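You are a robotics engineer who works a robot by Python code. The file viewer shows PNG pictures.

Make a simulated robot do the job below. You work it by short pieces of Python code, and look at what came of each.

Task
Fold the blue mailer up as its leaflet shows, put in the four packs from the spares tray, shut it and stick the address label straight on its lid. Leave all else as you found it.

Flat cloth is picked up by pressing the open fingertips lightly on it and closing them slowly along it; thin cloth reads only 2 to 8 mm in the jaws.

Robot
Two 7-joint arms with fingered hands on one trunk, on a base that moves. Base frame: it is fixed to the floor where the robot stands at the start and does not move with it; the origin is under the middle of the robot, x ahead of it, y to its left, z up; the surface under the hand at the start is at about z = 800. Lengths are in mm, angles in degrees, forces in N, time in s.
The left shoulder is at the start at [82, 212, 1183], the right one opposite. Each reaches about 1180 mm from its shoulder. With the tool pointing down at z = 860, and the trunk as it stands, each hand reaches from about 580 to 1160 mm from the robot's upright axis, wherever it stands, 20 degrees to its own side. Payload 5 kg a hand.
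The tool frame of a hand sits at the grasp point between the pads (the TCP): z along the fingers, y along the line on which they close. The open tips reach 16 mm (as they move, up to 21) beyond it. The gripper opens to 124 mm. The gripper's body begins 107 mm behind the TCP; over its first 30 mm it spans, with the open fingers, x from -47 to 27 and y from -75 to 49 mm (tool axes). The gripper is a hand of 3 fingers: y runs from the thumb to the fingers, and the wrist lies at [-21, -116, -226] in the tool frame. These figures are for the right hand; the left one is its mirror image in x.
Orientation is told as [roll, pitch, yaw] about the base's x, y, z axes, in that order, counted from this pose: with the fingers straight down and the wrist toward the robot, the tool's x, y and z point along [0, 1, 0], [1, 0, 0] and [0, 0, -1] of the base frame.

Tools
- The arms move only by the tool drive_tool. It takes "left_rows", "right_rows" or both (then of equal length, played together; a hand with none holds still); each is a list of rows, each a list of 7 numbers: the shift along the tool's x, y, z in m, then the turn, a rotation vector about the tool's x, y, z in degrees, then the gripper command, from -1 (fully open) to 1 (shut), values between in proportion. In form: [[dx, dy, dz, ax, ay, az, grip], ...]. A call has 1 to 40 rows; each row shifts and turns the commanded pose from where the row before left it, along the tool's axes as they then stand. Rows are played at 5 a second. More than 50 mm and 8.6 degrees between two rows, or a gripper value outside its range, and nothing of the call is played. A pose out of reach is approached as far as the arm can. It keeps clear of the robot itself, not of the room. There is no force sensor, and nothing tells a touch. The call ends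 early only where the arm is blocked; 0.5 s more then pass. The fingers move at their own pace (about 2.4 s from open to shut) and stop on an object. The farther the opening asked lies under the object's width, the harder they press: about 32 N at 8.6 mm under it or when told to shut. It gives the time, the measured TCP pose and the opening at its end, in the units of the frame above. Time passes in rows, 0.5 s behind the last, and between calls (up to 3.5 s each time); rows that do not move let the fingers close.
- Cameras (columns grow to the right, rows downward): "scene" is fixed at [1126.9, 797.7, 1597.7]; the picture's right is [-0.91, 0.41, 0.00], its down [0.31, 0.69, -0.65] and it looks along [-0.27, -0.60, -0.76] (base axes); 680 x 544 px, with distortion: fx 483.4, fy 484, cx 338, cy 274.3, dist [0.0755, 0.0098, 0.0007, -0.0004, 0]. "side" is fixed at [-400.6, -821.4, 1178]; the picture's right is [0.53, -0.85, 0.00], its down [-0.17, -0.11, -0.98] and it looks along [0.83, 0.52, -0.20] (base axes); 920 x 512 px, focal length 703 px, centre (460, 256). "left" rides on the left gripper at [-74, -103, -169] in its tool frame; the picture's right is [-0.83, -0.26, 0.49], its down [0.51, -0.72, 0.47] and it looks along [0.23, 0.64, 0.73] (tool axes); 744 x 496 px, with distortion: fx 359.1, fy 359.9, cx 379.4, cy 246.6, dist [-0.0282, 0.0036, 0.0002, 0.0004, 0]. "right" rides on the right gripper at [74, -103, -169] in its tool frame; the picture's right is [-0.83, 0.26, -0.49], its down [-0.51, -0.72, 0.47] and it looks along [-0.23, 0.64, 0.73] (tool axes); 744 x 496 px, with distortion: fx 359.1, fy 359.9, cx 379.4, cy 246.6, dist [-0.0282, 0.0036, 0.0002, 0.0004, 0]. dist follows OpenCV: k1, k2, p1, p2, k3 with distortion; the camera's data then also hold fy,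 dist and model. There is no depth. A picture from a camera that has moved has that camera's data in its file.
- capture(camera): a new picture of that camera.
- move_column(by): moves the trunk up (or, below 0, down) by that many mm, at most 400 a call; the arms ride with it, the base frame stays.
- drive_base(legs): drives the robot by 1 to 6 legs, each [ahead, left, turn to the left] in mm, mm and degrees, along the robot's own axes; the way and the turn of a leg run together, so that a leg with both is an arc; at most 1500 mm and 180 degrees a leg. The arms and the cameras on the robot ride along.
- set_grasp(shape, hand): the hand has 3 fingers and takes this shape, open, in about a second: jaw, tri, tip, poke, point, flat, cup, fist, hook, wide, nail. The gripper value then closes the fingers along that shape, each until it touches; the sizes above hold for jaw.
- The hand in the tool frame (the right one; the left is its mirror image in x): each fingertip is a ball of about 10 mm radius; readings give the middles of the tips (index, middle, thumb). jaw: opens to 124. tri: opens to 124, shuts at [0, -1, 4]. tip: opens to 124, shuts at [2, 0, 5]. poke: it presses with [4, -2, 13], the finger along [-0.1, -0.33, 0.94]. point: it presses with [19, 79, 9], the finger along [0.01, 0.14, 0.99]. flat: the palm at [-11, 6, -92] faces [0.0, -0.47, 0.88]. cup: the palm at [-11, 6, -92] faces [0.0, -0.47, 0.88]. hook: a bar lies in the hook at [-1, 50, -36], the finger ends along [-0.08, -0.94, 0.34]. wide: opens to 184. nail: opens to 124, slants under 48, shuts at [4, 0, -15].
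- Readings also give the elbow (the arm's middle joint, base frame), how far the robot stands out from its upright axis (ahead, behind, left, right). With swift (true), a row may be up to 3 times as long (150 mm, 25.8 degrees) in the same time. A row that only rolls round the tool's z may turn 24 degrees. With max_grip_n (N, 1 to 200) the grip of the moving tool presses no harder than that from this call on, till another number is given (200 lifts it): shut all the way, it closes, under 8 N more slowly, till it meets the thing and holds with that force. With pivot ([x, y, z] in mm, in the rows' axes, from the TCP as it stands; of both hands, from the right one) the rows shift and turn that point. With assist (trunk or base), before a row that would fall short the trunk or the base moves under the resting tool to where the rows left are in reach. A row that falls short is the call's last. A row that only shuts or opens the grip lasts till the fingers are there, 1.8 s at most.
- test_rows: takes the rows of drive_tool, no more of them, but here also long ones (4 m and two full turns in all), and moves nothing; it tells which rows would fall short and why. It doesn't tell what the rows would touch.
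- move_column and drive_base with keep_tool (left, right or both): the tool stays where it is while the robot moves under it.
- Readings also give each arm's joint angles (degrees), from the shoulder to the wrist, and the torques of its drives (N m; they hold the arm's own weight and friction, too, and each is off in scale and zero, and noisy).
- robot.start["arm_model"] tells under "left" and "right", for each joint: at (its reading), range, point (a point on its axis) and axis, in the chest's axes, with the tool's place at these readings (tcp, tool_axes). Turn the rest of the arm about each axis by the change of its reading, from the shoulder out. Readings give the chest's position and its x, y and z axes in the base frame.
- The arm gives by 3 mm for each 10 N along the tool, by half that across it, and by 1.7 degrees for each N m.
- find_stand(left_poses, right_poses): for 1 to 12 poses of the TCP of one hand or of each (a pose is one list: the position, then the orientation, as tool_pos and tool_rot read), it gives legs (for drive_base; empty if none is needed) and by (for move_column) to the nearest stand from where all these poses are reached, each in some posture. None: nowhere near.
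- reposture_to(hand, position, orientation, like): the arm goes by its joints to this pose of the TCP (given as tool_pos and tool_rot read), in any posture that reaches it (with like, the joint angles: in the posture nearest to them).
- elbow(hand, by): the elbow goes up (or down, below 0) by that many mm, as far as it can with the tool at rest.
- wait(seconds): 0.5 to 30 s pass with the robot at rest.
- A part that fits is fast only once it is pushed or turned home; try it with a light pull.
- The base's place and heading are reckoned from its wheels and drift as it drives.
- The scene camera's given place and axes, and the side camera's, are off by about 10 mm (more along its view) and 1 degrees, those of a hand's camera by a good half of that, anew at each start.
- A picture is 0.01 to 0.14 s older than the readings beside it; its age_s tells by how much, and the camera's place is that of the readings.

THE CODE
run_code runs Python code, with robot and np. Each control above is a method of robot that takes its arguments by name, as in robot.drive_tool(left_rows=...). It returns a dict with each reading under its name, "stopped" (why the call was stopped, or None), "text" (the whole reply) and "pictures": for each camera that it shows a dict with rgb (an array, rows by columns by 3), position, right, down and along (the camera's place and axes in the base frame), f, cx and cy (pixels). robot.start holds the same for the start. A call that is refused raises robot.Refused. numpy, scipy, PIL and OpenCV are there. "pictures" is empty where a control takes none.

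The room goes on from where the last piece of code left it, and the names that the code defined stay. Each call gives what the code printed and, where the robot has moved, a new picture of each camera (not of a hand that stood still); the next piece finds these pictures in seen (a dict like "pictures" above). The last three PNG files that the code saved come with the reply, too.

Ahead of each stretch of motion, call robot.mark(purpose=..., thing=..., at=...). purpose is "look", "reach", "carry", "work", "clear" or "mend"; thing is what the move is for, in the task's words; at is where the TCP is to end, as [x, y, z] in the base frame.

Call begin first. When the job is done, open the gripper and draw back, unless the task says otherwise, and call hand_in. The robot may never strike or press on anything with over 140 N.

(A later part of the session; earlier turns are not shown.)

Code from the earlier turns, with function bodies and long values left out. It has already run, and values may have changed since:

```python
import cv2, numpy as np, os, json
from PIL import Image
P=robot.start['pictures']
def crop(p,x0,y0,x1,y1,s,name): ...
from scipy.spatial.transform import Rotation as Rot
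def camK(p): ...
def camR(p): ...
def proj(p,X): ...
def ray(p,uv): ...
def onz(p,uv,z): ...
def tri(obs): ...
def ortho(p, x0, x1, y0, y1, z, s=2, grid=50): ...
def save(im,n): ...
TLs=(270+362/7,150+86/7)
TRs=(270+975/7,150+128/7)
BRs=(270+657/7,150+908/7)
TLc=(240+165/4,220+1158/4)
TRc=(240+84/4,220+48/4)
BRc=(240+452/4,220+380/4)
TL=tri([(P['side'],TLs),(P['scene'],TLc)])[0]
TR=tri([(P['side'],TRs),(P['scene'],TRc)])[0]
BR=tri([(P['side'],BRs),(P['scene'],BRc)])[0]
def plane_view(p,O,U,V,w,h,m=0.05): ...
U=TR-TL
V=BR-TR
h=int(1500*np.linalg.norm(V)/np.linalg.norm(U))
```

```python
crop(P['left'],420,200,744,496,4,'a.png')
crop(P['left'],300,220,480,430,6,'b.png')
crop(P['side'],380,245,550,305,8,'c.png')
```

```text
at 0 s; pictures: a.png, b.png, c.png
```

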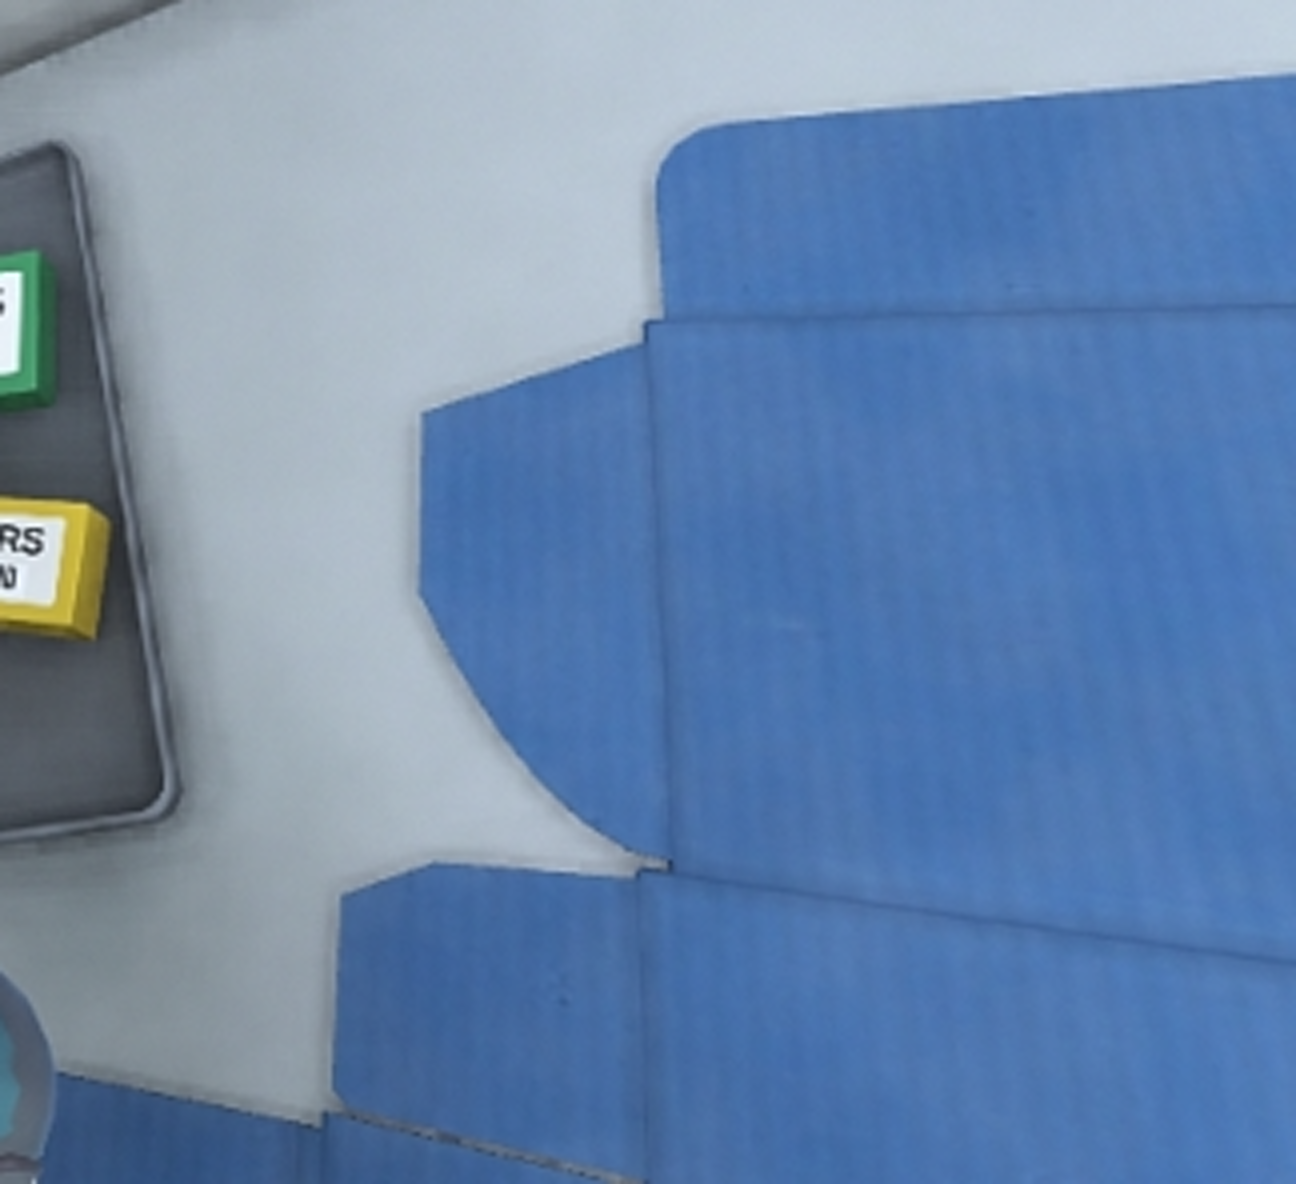

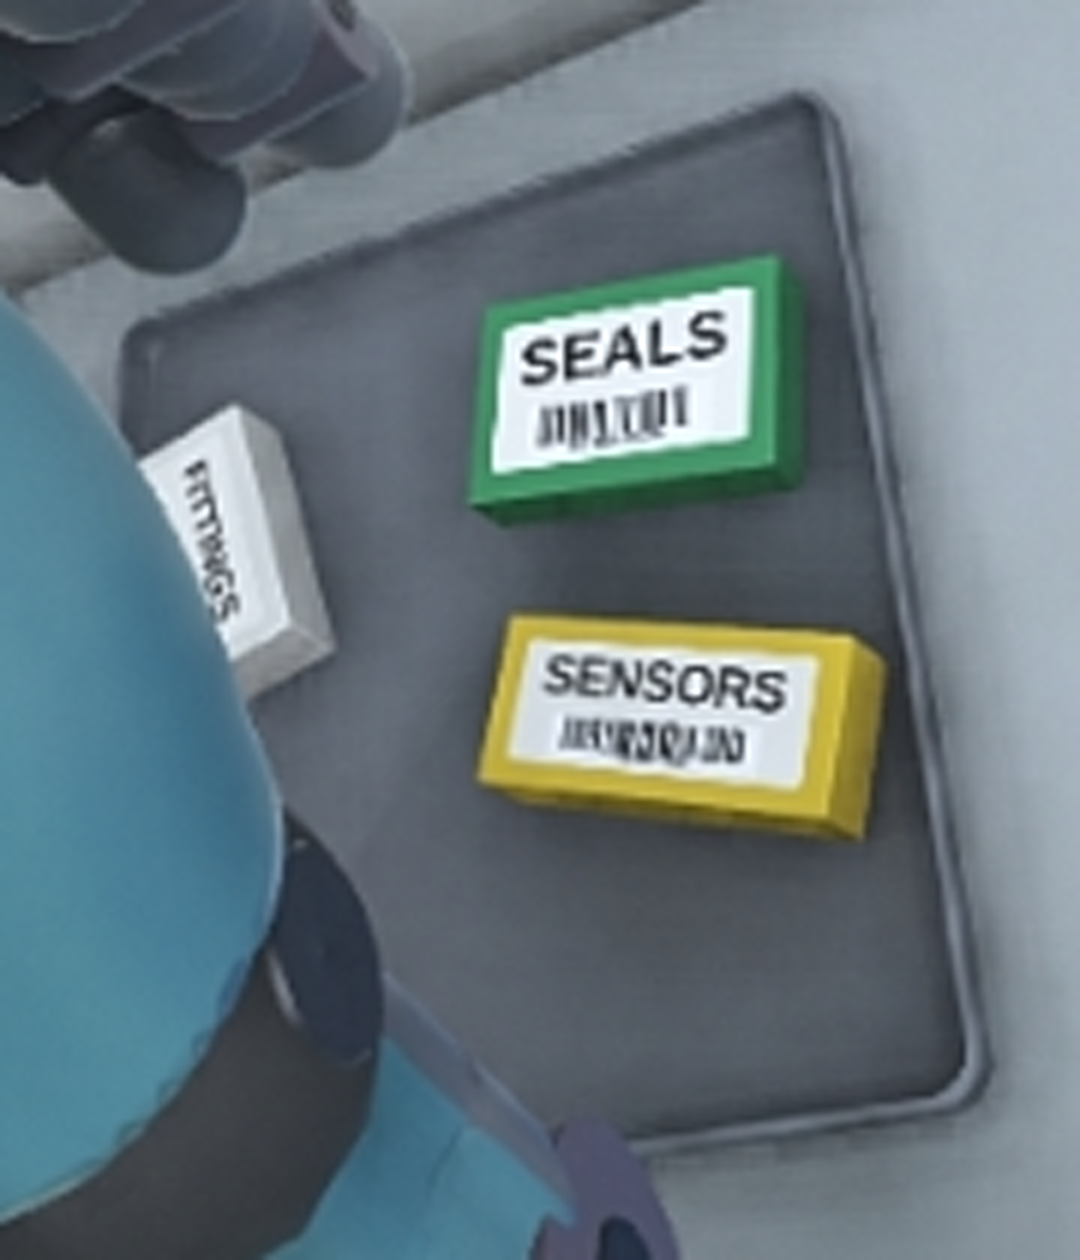

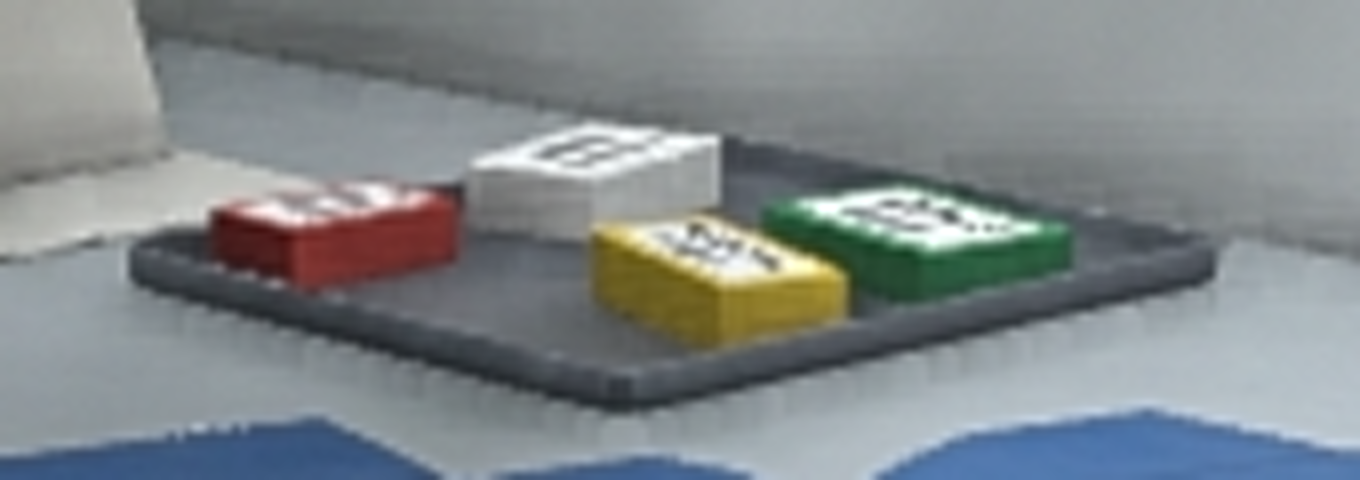

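```python
R0=np.array([[0,1,0],[1,0,0],[0,0,-1.]]).T
def rpy2R(r): return Rot.from_euler('xyz',r,degrees=True).as_matrix()@R0
def R2rpy(R): return Rot.from_matrix(R@R0.T).as_euler('xyz',degrees=True)
def tips(st,h):
    return np.array(st[h+'_tool_pos'])+np.array(st[h+'_fingertips'])@rpy2R(st[h+'_tool_rot']).T
S0=robot.start
def cropmark(p,x0,y0,x1,y1,s,pts=(),rad=10):
    c=cv2.resize(p['rgb'][y0:y1,x0:x1],None,fx=s,fy=s,interpolation=cv2.INTER_CUBIC).copy()
    for X in pts:
        uv=proj(p,X); d=np.linalg.norm(X-p['position'])
        q=(uv-[x0,y0]+0.5)*s-0.5
        if abs(q).max()<1e4:
            cv2.circle(c,(int(q[0]),int(q[1])),max(1,int(rad*p['f']/d*s)),(255,0,0),1); cv2.circle(c,(int(q[0]),int(q[1])),1,(255,0,0),-1)
    return c
T=np.r_[tips(S0,'left'),tips(S0,'right')]
print(T)
a=cropmark(P['side'],420,60,520,190,7,T);b=cropmark(P['side'],595,150,695,280,7,T)
save(np.hstack([a,b]),'a.png')
save(cropmark(P['scene'],230,20,370,140,8,T),'b.png')
a=cropmark(P['left'],260,160,460,496,3,T);b=cropmark(P['right'],290,160,490,496,3,T)
save(np.hstack([a,b]),'c.png')
```

```text
[[ 905.7  -60.6 1088.1]
 [ 905.8  -35.1 1087.4]
 [ 762.5  -51.5 1089.8]
 [ 581.7 -518.  1002.5]
 [ 582.  -543.8 1001.3]
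 [ 438.2 -527.2 1004.1]]
at 0 s; pictures: a.png, b.png, c.png
```

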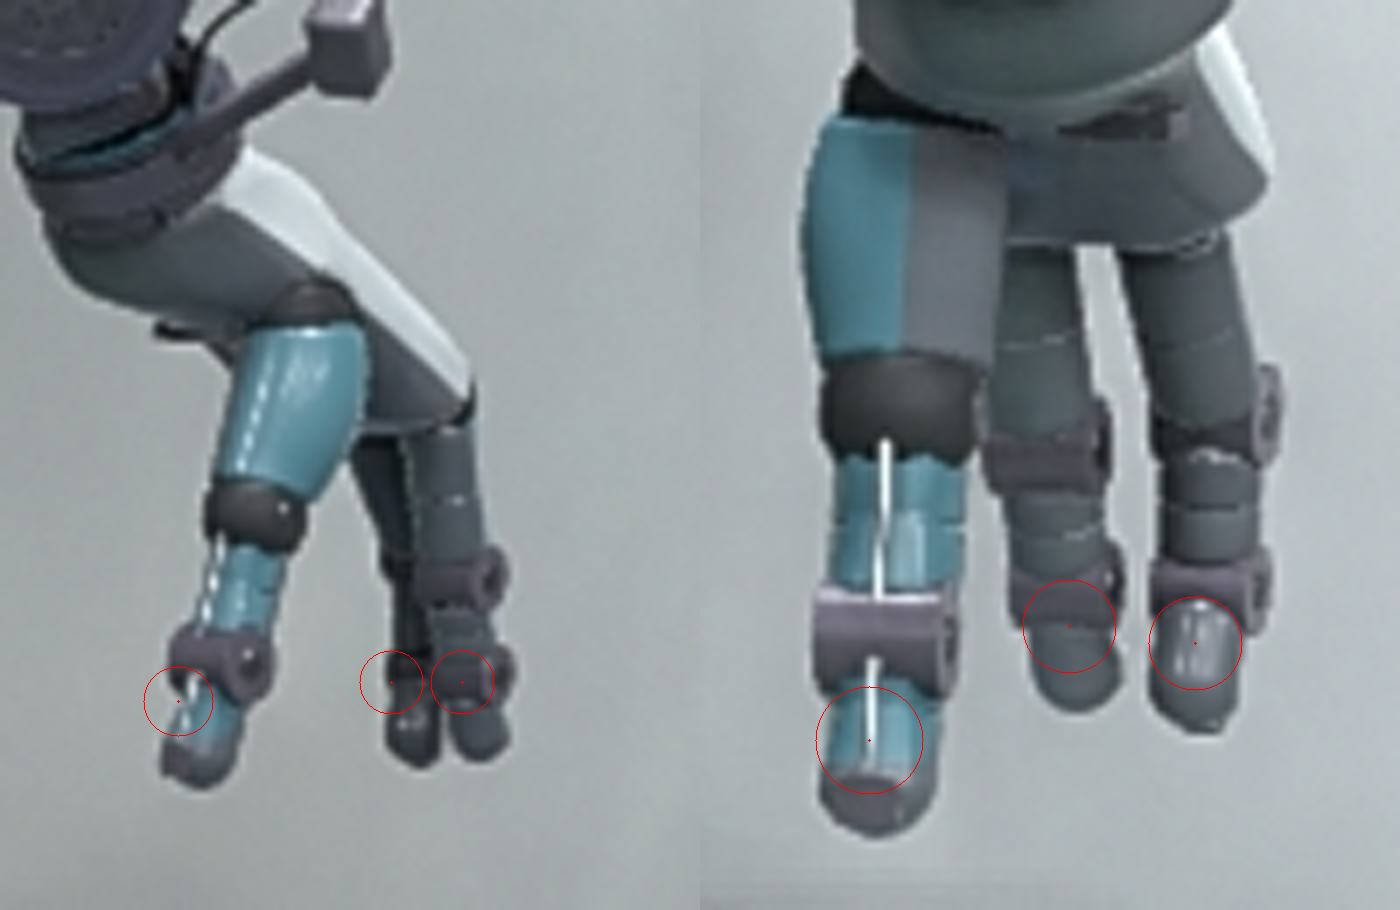

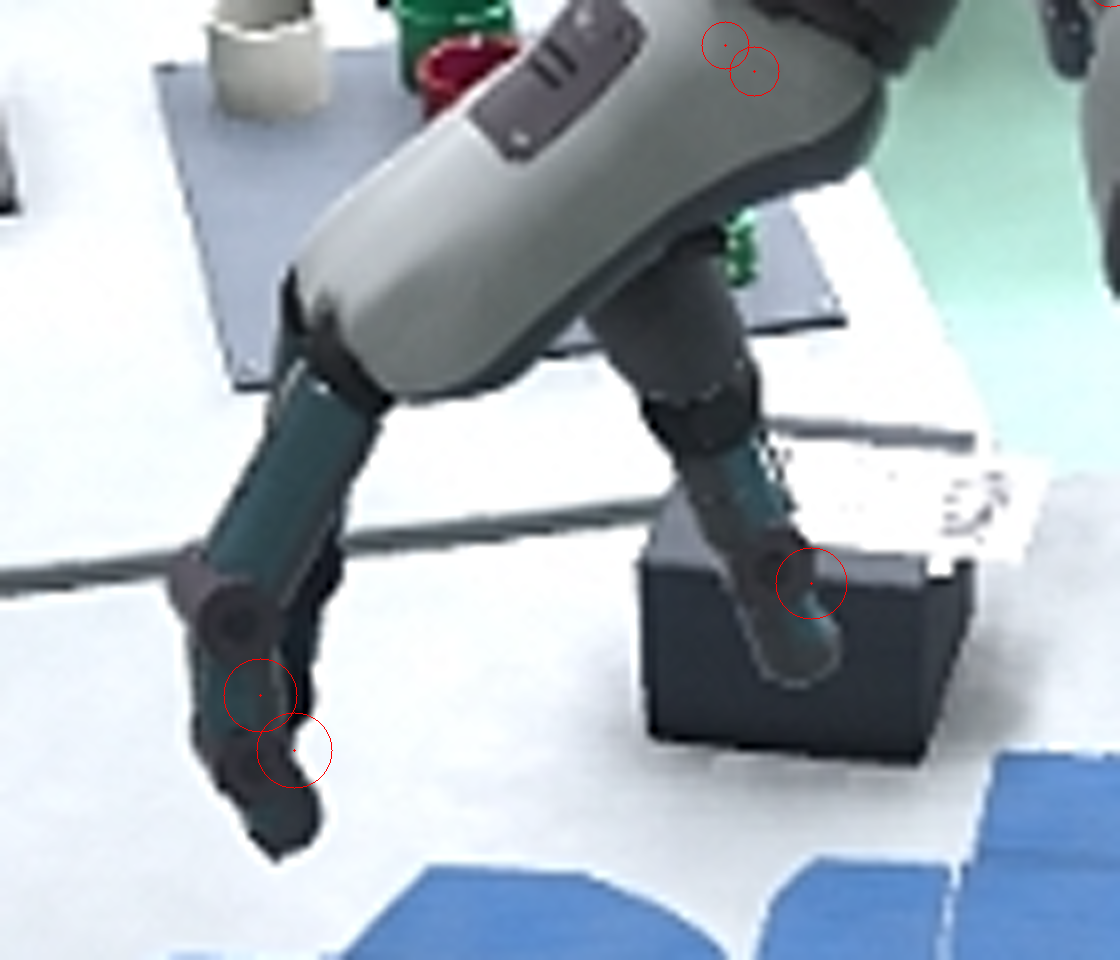

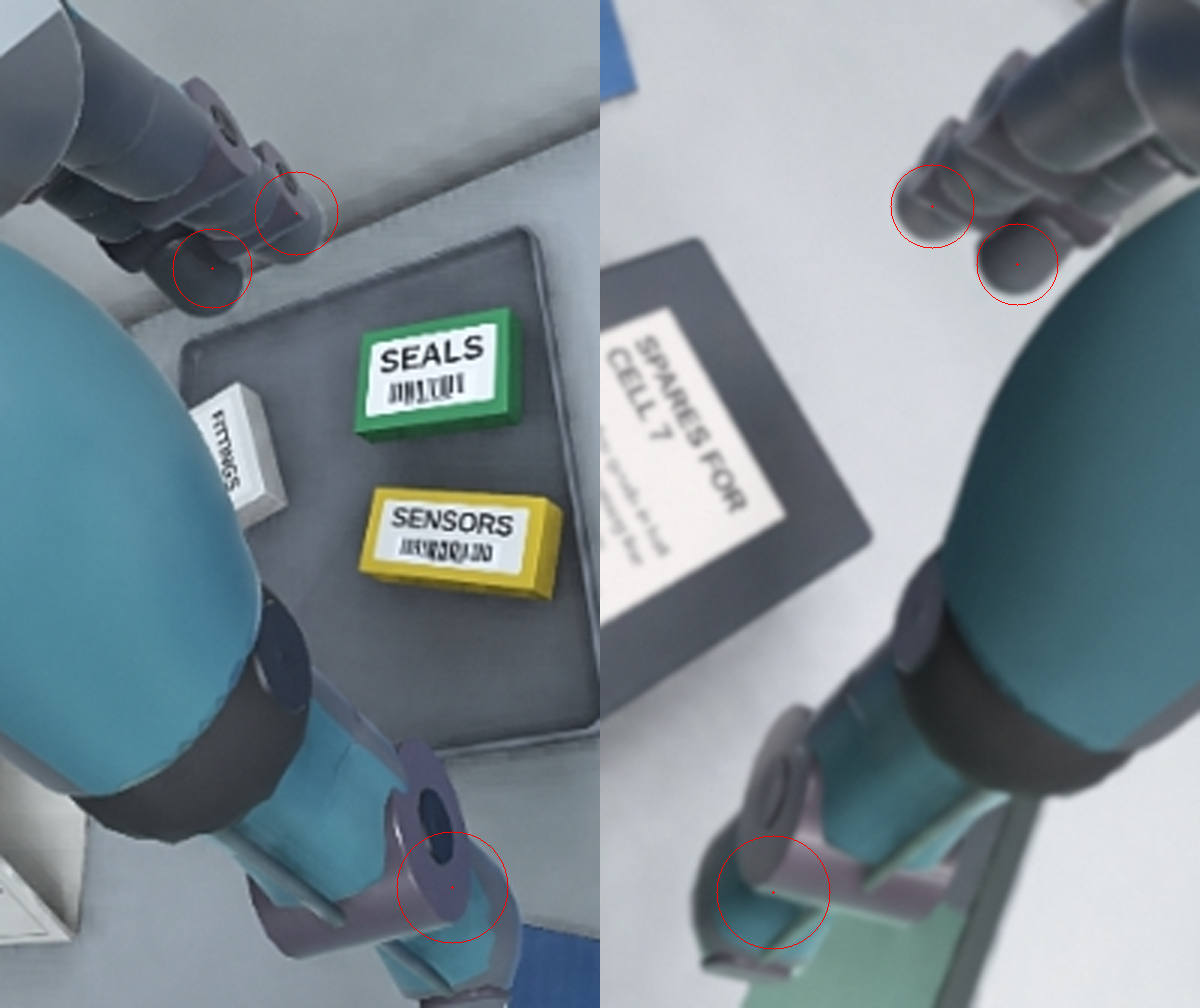

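```python
from scipy.optimize import least_squares
def cc(o,s,d): return {k:((v[0]+.5)/s-.5+o[0],(v[1]+.5)/s-.5+o[1]) for k,v in d.items()}
OB={'scene':{},'side':{},'left':{},'right':{}}
OB['scene'].update(cc((220,100),6,dict(BBR=(765,258),BFR=(1103,272),BBL=(717,578),BFL=(1089,602),IRB=(806,85),IRF=(1093,97),ILB=(694,829),ILF=(1067,853),WR=(611,258),WL=(548,556),WRF=(381,170),WR2=(498,176),WLF=(236,634),WL2=(370,641),LFR=(300,241),LFL=(202,535),FTL=(1264,609),FTR=(1251,279),EL1=(566,685),EL2=(546,646),ER1=(672,164),ER2=(640,192))))
OB['side'].update(cc((325,280),4,dict(BBR=(770,267),BFR=(427,327),BBL=(520,133),BFL=(213,175),IRB=(962,384),IRF=(622,453),ILB=(382,69),ILF=(125,101),WR=(905,240),WL=(650,118),WLF=(797,65),FTR=(262,357),FTL=(70,196),ER1=(972,299))))
OB['right'].update(cc((0,0),3,dict(BBR=(358,590),BBL=(66,82),WR=(567,523),WL=(297,101),IRB=(556,985),WRF=(906,569),WR2=(797,603),WLF=(530,17),WL2=(402,8),LFR=(884,447),LFL=(649,110),ER1=(618,711),ER2=(616,643))))
OB['left'].update(cc((420,200),4,dict(WLF=(423,413),WL2=(419,592),LFL=(645,322),WL=(668,868),EL1=(342,897),EL2=(434,862),BBL=(645,1183))))
# packs
OB['left'].update(cc((300,220),6,dict(Gbl=(487,305),Gbr=(778,256),Gfr=(774,463),Gfl=(470,505),Ybl=(512,615),Ybr=(852,633),Yfr=(828,821),Yfl=(478,779),Wbr=(238,405),Wfr=(295,622))))
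OB['side'].update(cc((380,245),8,dict(Gfl=(762,205),Gfr=(920,252),Gbr=(1073,226),Yfl=(591,230),Yfr=(722,288),Ybr=(848,270),Wfr=(592,180),Wbr=(720,138))))
# label
OB['right'].update(cc((0,0),3,dict(Lfl=(573,929),Lfr=(704,1201),Lbr=(1056,995),Lbl=(938,787))))
OB['side'].update(cc((325,280),4,dict(Lfl=(964,203),Lfr=(1078,266),Lbr=(1349,224),Lbl=(1222,167))))
OB['side'].update(TL=TLs,TR=TRs,BR=BRs);OB['scene'].update(TL=TLc,TR=TRc,BR=BRc)
OB['left'].update(cc((80,330),5,dict(BR=(1018,716))))
AN={'side':{**cc((420,60),7,{2:(199,755),1:(412,738),0:(480,731)}),**cc((595,150),7,{5:(178,778),3:(377,667),4:(495,687)})},
'scene':cc((230,20),8,{2:(798,643),1:(284,820)}),
'left':cc((260,160),3,{1:(205,277),0:(287,224),2:(465,915)}),
'right':cc((290,160),3,{3:(332,205),4:(416,256),5:(150,905)})}
names=sorted({k for c in OB for k in OB[c]})
names=[n for n in names if sum(n in OB[c] for c in OB)>=2]
X0=np.array([tri([(P[c],OB[c][n]) for c in OB if n in OB[c]])[0] for n in names])
cams=list(OB)
def adj(p,d):
    # d: shift (camera axes, mm), turn (camera axes, deg)
    R=camR(p); q=dict(p)
    q['position']=np.array(p['position'])+d[:3]@R
    R2=Rot.from_rotvec(np.radians(d[3:])).as_matrix().T@R
    q['right'],q['down'],q['along']=R2
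    return q
sig={'scene':[7,7,14,.7,.7,.7],'side':[7,7,14,.7,.7,.7],'left':[3,3,5,.4,.4,.4],'right':[3,3,5,.4,.4,.4]}
def res(x):
    r=[];X=x[25:].reshape(-1,3)
    for i,c in enumerate(cams):
        d=x[6*i:6*i+6];q=adj(P[c],d);r+=list(d/np.array(sig[c]))
        for n,uv in OB[c].items():
            if n in names: r+=list((proj(q,X[names.index(n)])-uv)/0.6)
        for k,uv in AN[c].items(): r+=list((proj(q,T[k])-uv)/(1.0 if c in('scene','side') else 3))
    for n in ('BBR','BFR','BBL','BFL'): r.append((X[names.index(n),2]-x[24])/0.3)
    return np.array(r)
sol=least_squares(res,np.r_[np.zeros(24),800,X0.ravel()],loss='soft_l1')
CAL={c:sol.x[6*i:6*i+6] for i,c in enumerate(cams)}
np.set_printoptions(precision=2)
print(CAL,sol.x[24],sol.cost)
XW=dict(zip(names,sol.x[25:].reshape(-1,3)))
for n in names: print(n,XW[n],[ (c,np.round(proj(adj(P[c],CAL[c]),XW[n])-OB[c][n],1)) for c in cams if n in OB[c]])
for c in cams: print(c,[np.round(proj(adj(P[c],CAL[c]),T[k])-uv,1) for k,uv in AN[c].items()])
```

```text
{'scene': array([-3.29, -1.06, -4.93,  0.64,  0.08,  0.96]), 'side': array([ -0.46,   0.6 , -15.4 ,   0.54,  -0.24,   0.14]), 'left': array([-0.85, -1.28,  4.1 ,  0.12,  0.36,  0.08]), 'right': array([ 1.43,  0.18,  3.91, -0.07, -0.23, -0.41])} 803.1192802685429 17.82628704280062
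BBL [727.31 -87.77 803.16] [('scene', array([-0.6, -0.1])), ('side', array([-0.1,  0.1])), ('left', array([-0.1,  0.1])), ('right', array([0. , 0.2]))]
BBR [ 604.32 -294.31  803.11] [('scene', array([-0.1, -0.4])), ('side', array([-0. ,  0.2])), ('right', array([-0. , -0.1]))]
BFL [590.01  -3.63 803.1 ] [('scene', array([0.5, 0.1])), ('side', array([ 0.3, -0.2]))]
BFR [ 465.47 -212.96  803.1 ] [('scene', array([-0.3, -0.2])), ('side', array([-0.2, -0. ]))]
BR [862.92 267.87 803.07] [('scene', array([-1.4, -0. ])), ('side', array([-1.9, -0.2])), ('left', array([0.2, 0.1]))]
EL1 [809.67 -50.93 803.13] [('scene', array([0.7, 0. ])), ('left', array([ 0. , -0.2]))]
EL2 [808.43 -78.18 802.49] [('scene', array([0.2, 0. ])), ('left', array([ 0. , -0.1]))]
ER1 [ 612.21 -384.12  803.51] [('scene', array([0.1, 0.2])), ('side', array([ 0.2, -0.2])), ('right', array([-0.1,  0. ]))]
ER2 [ 636.21 -368.57  803.81] [('scene', array([0.2, 0.1])), ('right', array([ 0.1, -0. ]))]
FTL [527.09  31.03 802.87] [('scene', array([-0.1, -0. ])), ('side', array([-0.1,  0. ]))]
FTR [ 405.05 -177.12  802.2 ] [('scene', array([-0.1, -0.1])), ('side', array([-0.1,  0. ]))]
Gbr [1037.34  -54.76  824.24] [('side', array([-0.1,  0. ])), ('left', array([ 0. , -0.1]))]
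Gfl [1019.7    42.95  822.98] [('side', array([-0.1,  0. ])), ('left', array([ 0. , -0.1]))]
Gfr [987.63 -32.49 823.26] [('side', array([ 0.5, -0. ])), ('left', array([-0.1,  0.2]))]
ILB [798.69  47.99 802.91] [('scene', array([0.1, 0. ])), ('side', array([ 0.1, -0. ]))]
ILF [672.82 122.8  802.78] [('scene', array([0.2, 0.1])), ('side', array([ 0.2, -0. ]))]
IRB [ 518.87 -421.03  803.4 ] [('scene', array([0.4, 0. ])), ('side', array([-0.1,  0. ])), ('right', array([ 0.1, -0. ]))]
IRF [ 393.35 -347.26  803.01] [('scene', array([0., 0.])), ('side', array([ 0., -0.]))]
LFL [ 916.88 -209.99  803.08] [('scene', array([-0.5, -0.1])), ('left', array([0.1, 0.1])), ('right', array([-0.1,  0. ]))]
LFR [ 802.24 -401.47  803.82] [('scene', array([-0.1, -0.1])), ('right', array([-0.,  0.]))]
Lbl [ 603.66 -489.47  877.78] [('side', array([ 0.2, -0.1])), ('right', array([-0.1,  0. ]))]
Lbr [ 559.84 -551.49  876.82] [('side', array([ 0.1, -0. ])), ('right', array([-0.,  0.]))]
Lfl [ 511.33 -423.44  876.57] [('side', array([ 0.1, -0. ])), ('right', array([-0., -0.]))]
Lfr [ 467.41 -485.36  875.28] [('side', array([-0.1,  0. ])), ('right', array([0.1, 0. ]))]
TL [1123.67  631.63 1062.6 ] [('scene', array([0.1, 0. ])), ('side', array([ 0.3, -0.1]))]
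TR [1009.8   229.52 1064.04] [('scene', array([-0.2, -0.1])), ('side', array([-0.3,  0.2]))]
WL [ 785.22 -131.03  803.41] [('scene', array([0.2, 0. ])), ('side', array([0.7, 0.2])), ('left', array([-0.,  0.])), ('right', array([-0.1, -0.2]))]
WL2 [ 874.69 -111.04  803.61] [('scene', array([0.1, 0.2])), ('left', array([-0. ,  0.3])), ('right', array([ 0.4, -0.2]))]
WLF [ 924.04 -140.43  803.41] [('scene', array([-0.1, -0. ])), ('side', array([-0.4, -0.1])), ('left', array([ 0.1, -0.3])), ('right', array([-0.2,  0.2]))]
WR [ 671.91 -325.87  802.63] [('scene', array([-0.3, -0.1])), ('side', array([ 0.3, -0. ])), ('right', array([-0.2,  0. ]))]
WR2 [ 695.01 -411.9   804.52] [('scene', array([-0.2, -0.1])), ('right', array([-0.1,  0. ]))]
WRF [ 744.23 -440.9   803.65] [('scene', array([0.3, 0.2])), ('right', array([ 0.2, -0.1]))]
Wbr [1082.27   97.03  827.44] [('side', array([-0.2, -0. ])), ('left', array([ 0.1, -0.1]))]
Wfr [1013.04   97.5   825.87] [('side', array([0.9, 0. ])), ('left', array([-0.2,  0.3]))]
Ybr [939.33 -34.52 827.22] [('side', array([-0.2,  0. ])), ('left', array([ 0. , -0.1]))]
Yfl [951.3   60.77 825.86] [('side', array([-0.2, -0. ])), ('left', array([ 0.1, -0.1]))]
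Yfr [904.9  -13.41 826.15] [('side', array([-0.2, -0. ])), ('left', array([ 0.1, -0.1]))]
scene [array([-0.3,  0.5]), array([0.4, 0. ])]
side [array([ 0.2, -0.1]), array([-0.2, -0.6]), array([0.2, 0.5]), array([-0.5,  0.3]), array([-0.5,  0.2]), array([ 0.4, -0.3])]
left [array([ 0.6, -0.1]), array([ 1.9, -1.2]), array([-3.3, -0.2])]
right [array([-0.2, -0.3]), array([0.6, 2.4]), array([ 3.9, -0.4])]
at 0 s; pictures: none, as the robot has not moved
```

```python
def cal(p,c): return adj(p,CAL[c])
C={c:cal(P[c],c) for c in cams}
O=np.mean([XW[n] for n in ('BBR','BFR','BBL','BFL')],0)
ev=(XW['LFL']+XW['LFR']-XW['FTL']-XW['FTR']);ev[2]=0;ev/=np.linalg.norm(ev)
eu=(XW['IRB']+XW['IRF']-XW['ILB']-XW['ILF']);eu[2]=0;eu/=np.linalg.norm(eu)
print(O,np.degrees(np.arctan2(ev[1],ev[0])),np.degrees(np.arctan2(eu[1],eu[0]))+90)
yaw0=(np.degrees(np.arctan2(ev[1],ev[0]))+np.degrees(np.arctan2(eu[1],eu[0]))+90)/2
def frame(o,yaw):
    a=np.radians(yaw); v=np.array([np.cos(a),np.sin(a),0]);u=np.array([np.sin(a),-np.cos(a),0])
    M=np.eye(4);M[:3,0]=u;M[:3,1]=v;M[:3,2]=[0,0,1];M[:3,3]=o;return M
F0=frame([O[0],O[1],800],yaw0)
def toB(X,F): return (np.asarray(X,float)-F[:3,3])@F[:3,:3]
def toW(x,F): return np.asarray(x,float)@F[:3,:3].T+F[:3,3]
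for n in names: print(n,toB(XW[n],F0))
def orthoB(p,F,u0,u1,v0,v1,w,s=2,grid=50):
    us=np.arange(u0,u1,1/s);vs=np.arange(v1,v0,-1/s)
    Uu,Vv=np.meshgrid(us,vs)
    uv=proj(p,toW(np.stack([Uu,Vv,np.full_like(Uu,w)],-1),F)).astype(np.float32)
    im=cv2.remap(p['rgb'],uv[...,0],uv[...,1],cv2.INTER_CUBIC).copy()
    if grid:
        for v in np.arange(np.ceil(v0/grid)*grid,v1,grid):
            r=int(round((v1-v)*s)); cv2.putText(im,str(int(v)),(2,r+4),0,0.4,(255,0,0),1)
            for u in np.arange(np.ceil(u0/grid)*grid,u1,grid):
                cv2.circle(im,(int(round((u-u0)*s)),r),1,(255,255,0),-1)
        for u in np.arange(np.ceil(u0/grid)*grid,u1,grid):
            cv2.putText(im,str(int(u)),(int((u-u0)*s)-12,12),0,0.4,(255,0,0),1)
    return im
save(orthoB(C['scene'],F0,-500,500,-300,600,3,1.5),'a.png')
save(orthoB(C['right'],F0,-150,350,-100,400,3,3),'b.png')
save(orthoB(C['left'],F0,-250,50,50,400,3,4),'c.png')
```

```text
[ 596.78 -149.67  803.12] -30.598202884917097 -30.77645661697194
BBL [-119.85   80.67    3.16]
BBR [120.53  80.31   3.11]
BFL [-122.13  -80.36    3.1 ]
BFR [121.45 -80.62   3.1 ]
BR [-494.89   15.79    3.07]
EL1 [-193.56  132.69    3.13]
EL2 [-169.5   145.53    2.49]
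ER1 [193.74 132.93   3.51]
ER2 [168.13 145.63   3.81]
FTL [-119.83 -152.15    2.87]
FTR [ 121.45 -150.87    2.2 ]
Gbr [-306.46  330.44   24.24]
Gfl [-381.49  265.39   22.98]
Gfr [-300.24  276.32   23.26]
ILB [-273.03   72.76    2.91]
ILF [-273.12  -73.66    2.78]
IRB [273.12  71.5    3.4 ]
IRF [273.74 -74.1    3.01]
LFL [-111.49  306.06    3.08]
LFR [111.69 305.2    3.82]
Lbl [288.71 179.33  77.78]
Lbr [364.41 173.31  76.82]
Lfl [279.04  66.24  76.57]
Lfr [354.71  60.07  75.28]
TL [-940.79   54.37  262.6 ]
TR [-536.88  161.67  264.04]
WL [-112.2   152.55    3.41]
WL2 [-175.05  219.28    3.61]
WLF [-174.97  276.72    3.41]
WR [113.19 154.53   2.63]
WR2 [175.37 218.31   4.52]
WRF [175.2  275.44   3.65]
Wbr [-459.92  291.6    27.44]
Wfr [-424.99  231.83   25.87]
Ybr [-273.85  235.82   27.22]
Yfl [-361.9   197.48   25.86]
Yfr [-274.43  195.43   26.15]
at 0 s; pictures: a.png, b.png, c.png
```

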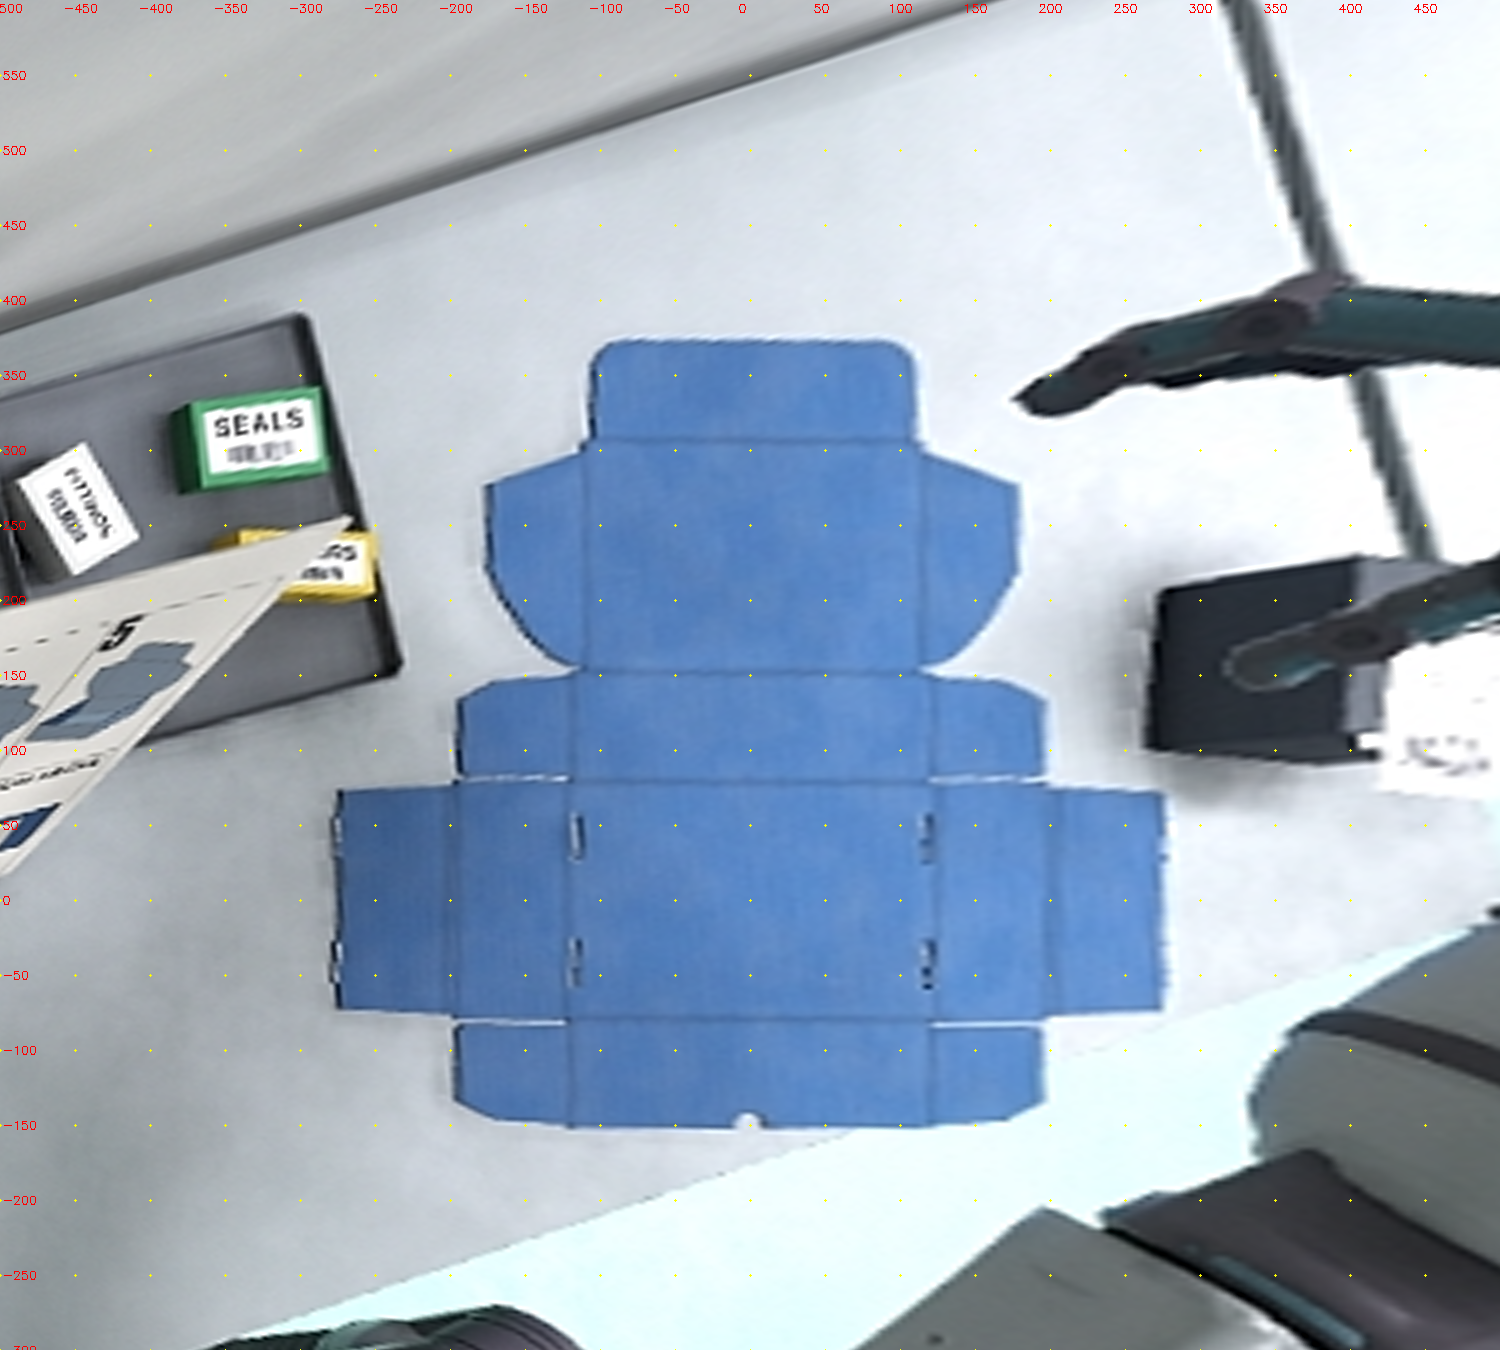

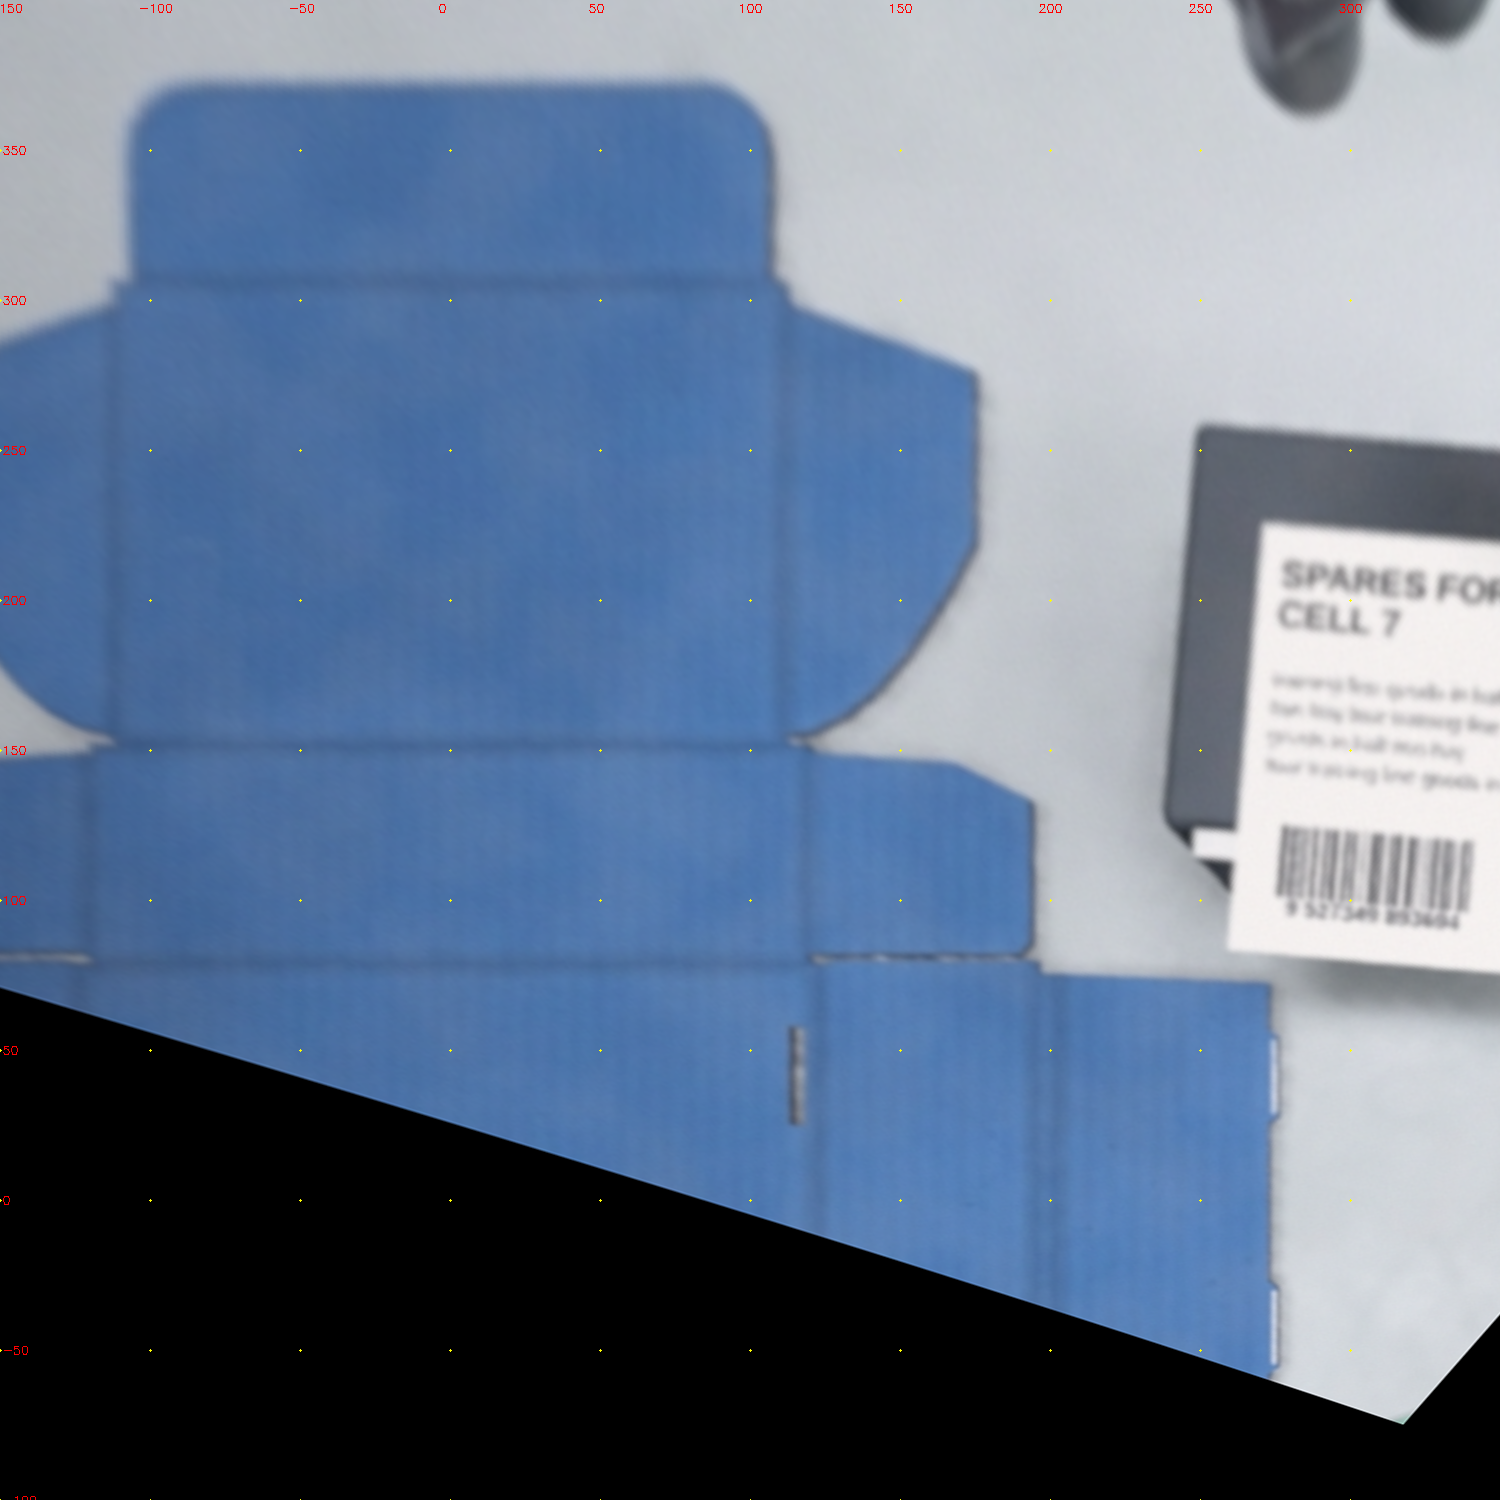

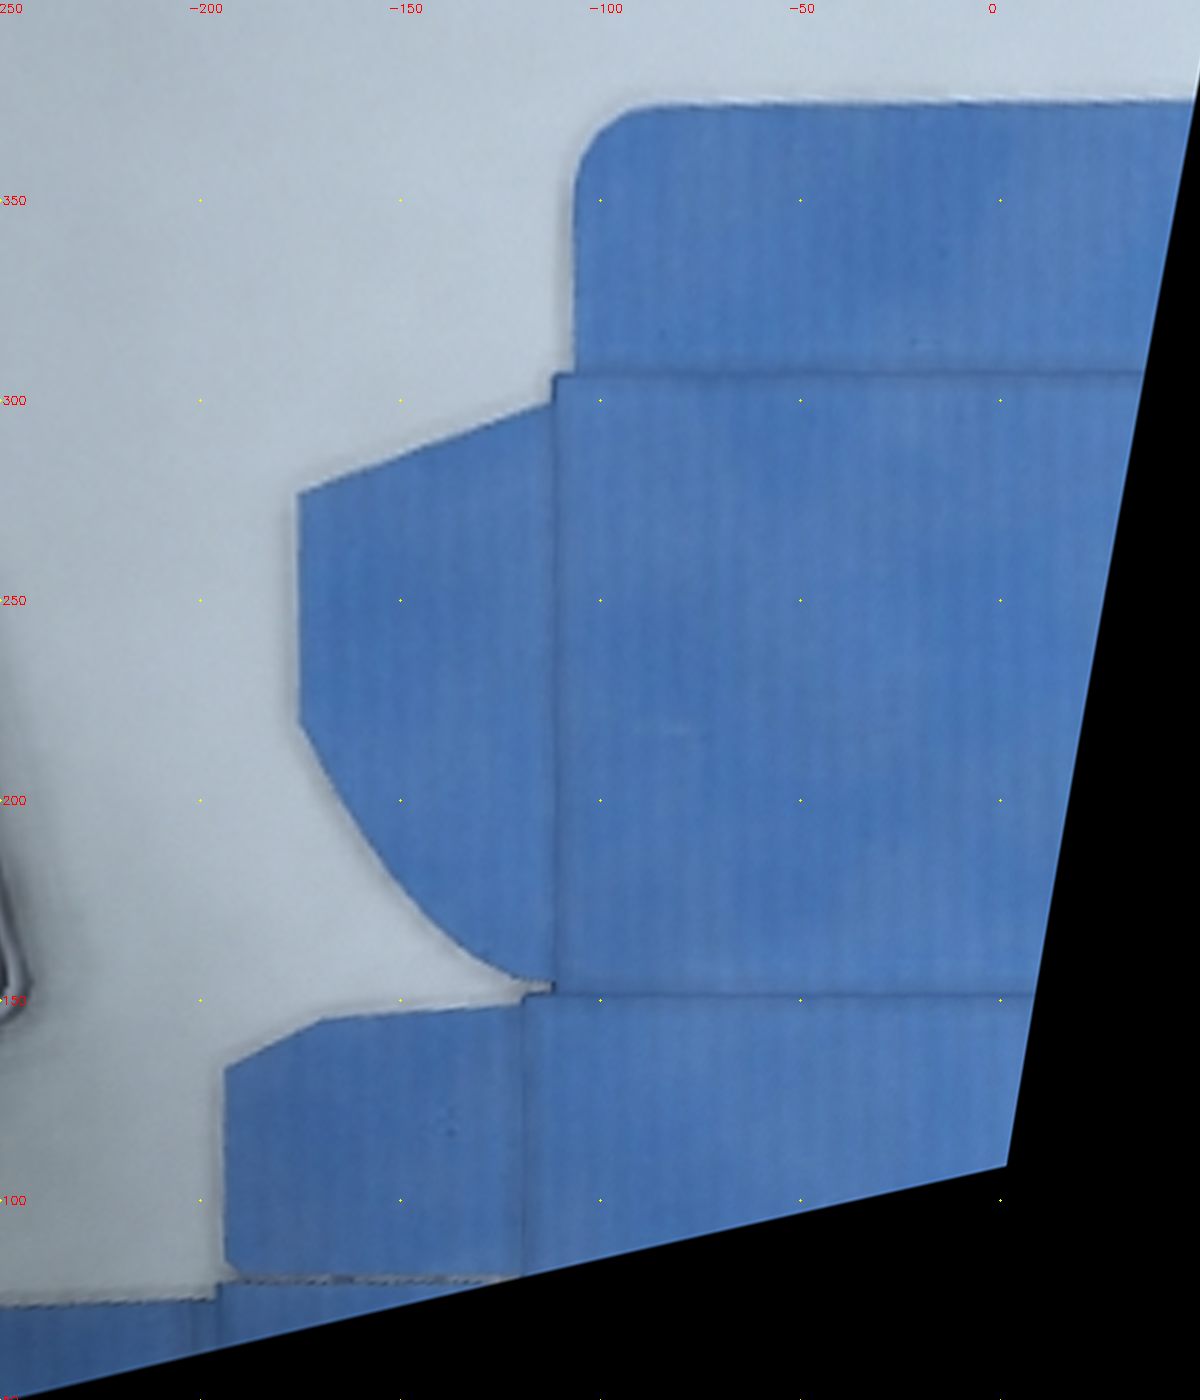

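```python
def tool_view(p,st,h,x=0,s=4,y0=-200,y1=120,z0=-300,z1=40):
    R=rpy2R(st[h+'_tool_rot']);o=np.array(st[h+'_tool_pos'])
    Y,Z=np.meshgrid(np.arange(y0,y1,1/s),np.arange(z0,z1,1/s))
    uv=proj(p,o+np.stack([np.full_like(Y,x),Y,Z],-1)@R.T).astype(np.float32)
    im=cv2.remap(p['rgb'],uv[...,0],uv[...,1],cv2.INTER_CUBIC).copy()
    for z in range(int(np.ceil(z0/20)*20),z1,20):
        cv2.putText(im,str(z),(2,int((z-z0)*s)+4),0,0.4,(255,0,0),1)
        for y in range(int(np.ceil(y0/20)*20),y1,20): cv2.circle(im,(int((y-y0)*s),int((z-z0)*s)),1,(255,0,0),-1)
    for y in range(int(np.ceil(y0/20)*20),y1,20): cv2.putText(im,str(y),(int((y-y0)*s)-12,12),0,0.4,(255,0,0),1)
    return im
save(np.hstack([tool_view(C['scene'],S0,'left',16,2.4),tool_view(C['side'],S0,'left',0,2.4)]),'a.png')
a=cv2.resize(P['right']['rgb'][380:496,305:425],None,fx=6,fy=6,interpolation=cv2.INTER_CUBIC)
b=cv2.resize(P['right']['rgb'][160:276,375:495],None,fx=6,fy=6,interpolation=cv2.INTER_CUBIC)
save(np.hstack([a,b]),'b.png')
AM=S0['arm_model']
def fk(h,q):
    m=AM[h];R=np.eye(3);t=np.zeros(3);pts=[];axs=[]
    for i in range(7):
        a=np.array(m['axis'][i]);a=a/np.linalg.norm(a);p=np.array(m['point'][i])
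        pts.append(R@p+t);axs.append(R@a)
        Ri=Rot.from_rotvec(a*np.radians(q[i]-m['at'][i])).as_matrix()
        t=t+R@(p-Ri@p);R=R@Ri
    return R@np.array(m['tcp'])+t,R@np.array(m['tool_axes']).T,np.array(pts),np.array(axs)
def chest(st): return np.array(st['chest position']),np.array(st['chest axes']).T
cp,cR=chest(S0)
for h in('left','right'):
    p,R,pts,axs=fk(h,S0[h+'_joint angles'])
    print(cp+cR@p,R2rpy(cR@R)); print((pts-p)@R); print(axs@R); print(cp+pts@cR.T)
```

```text
[ 834.5   -50.7  1092.52] [ 0.01 -0.03  0.02]
[[ 179.85 -751.84  -90.47]
 [ 263.65 -751.81  -90.45]
 [ 304.61 -616.99  -63.23]
 [ 371.11 -290.06  -16.86]
 [ 265.69 -211.15  -79.37]
 [  21.35 -115.75 -225.56]
 [  21.34  -82.71 -181.59]]
[[-1.   -0.   -0.  ]
 [ 0.    0.2  -0.98]
 [-0.29 -0.94 -0.19]
 [-0.52 -0.02  0.86]
 [ 0.81 -0.32  0.49]
 [-0.56 -0.66  0.5 ]
 [ 0.   -0.6  -0.8 ]]
[[  82.53  128.8  1182.67]
 [  82.53  212.6  1182.67]
 [ 217.34  253.62 1155.53]
 [ 544.27  320.28 1109.33]
 [ 623.2   214.87 1171.85]
 [ 718.63  -29.46 1318.03]
 [ 751.69  -29.45 1274.07]]
[ 511.96 -526.37 1005.01] [ 0.09 -0.06 -0.01]
[[ 399.48 -429.3  -177.51]
 [ 315.78 -429.28 -177.64]
 [ 236.26 -428.11 -297.12]
 [  32.16 -397.53 -563.23]
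 [  -3.54 -295.34 -465.51]
 [ -21.29 -115.82 -225.56]
 [ -21.29  -82.65 -181.61]]
[[-1.    0.   -0.  ]
 [-0.   -1.   -0.01]
 [-0.55  0.01 -0.83]
 [ 0.65  0.63 -0.42]
 [-0.06  0.6   0.8 ]
 [-0.06  0.8  -0.6 ]
 [ 0.    0.6   0.8 ]]
[[  82.53 -127.1  1182.67]
 [  82.53 -210.8  1182.67]
 [  83.56 -290.5  1302.03]
 [ 113.81 -495.02 1567.87]
 [ 216.1  -530.59 1470.21]
 [ 395.89 -548.   1230.42]
 [ 429.1  -547.93 1186.51]]
at 0 s; pictures: a.png, b.png
```

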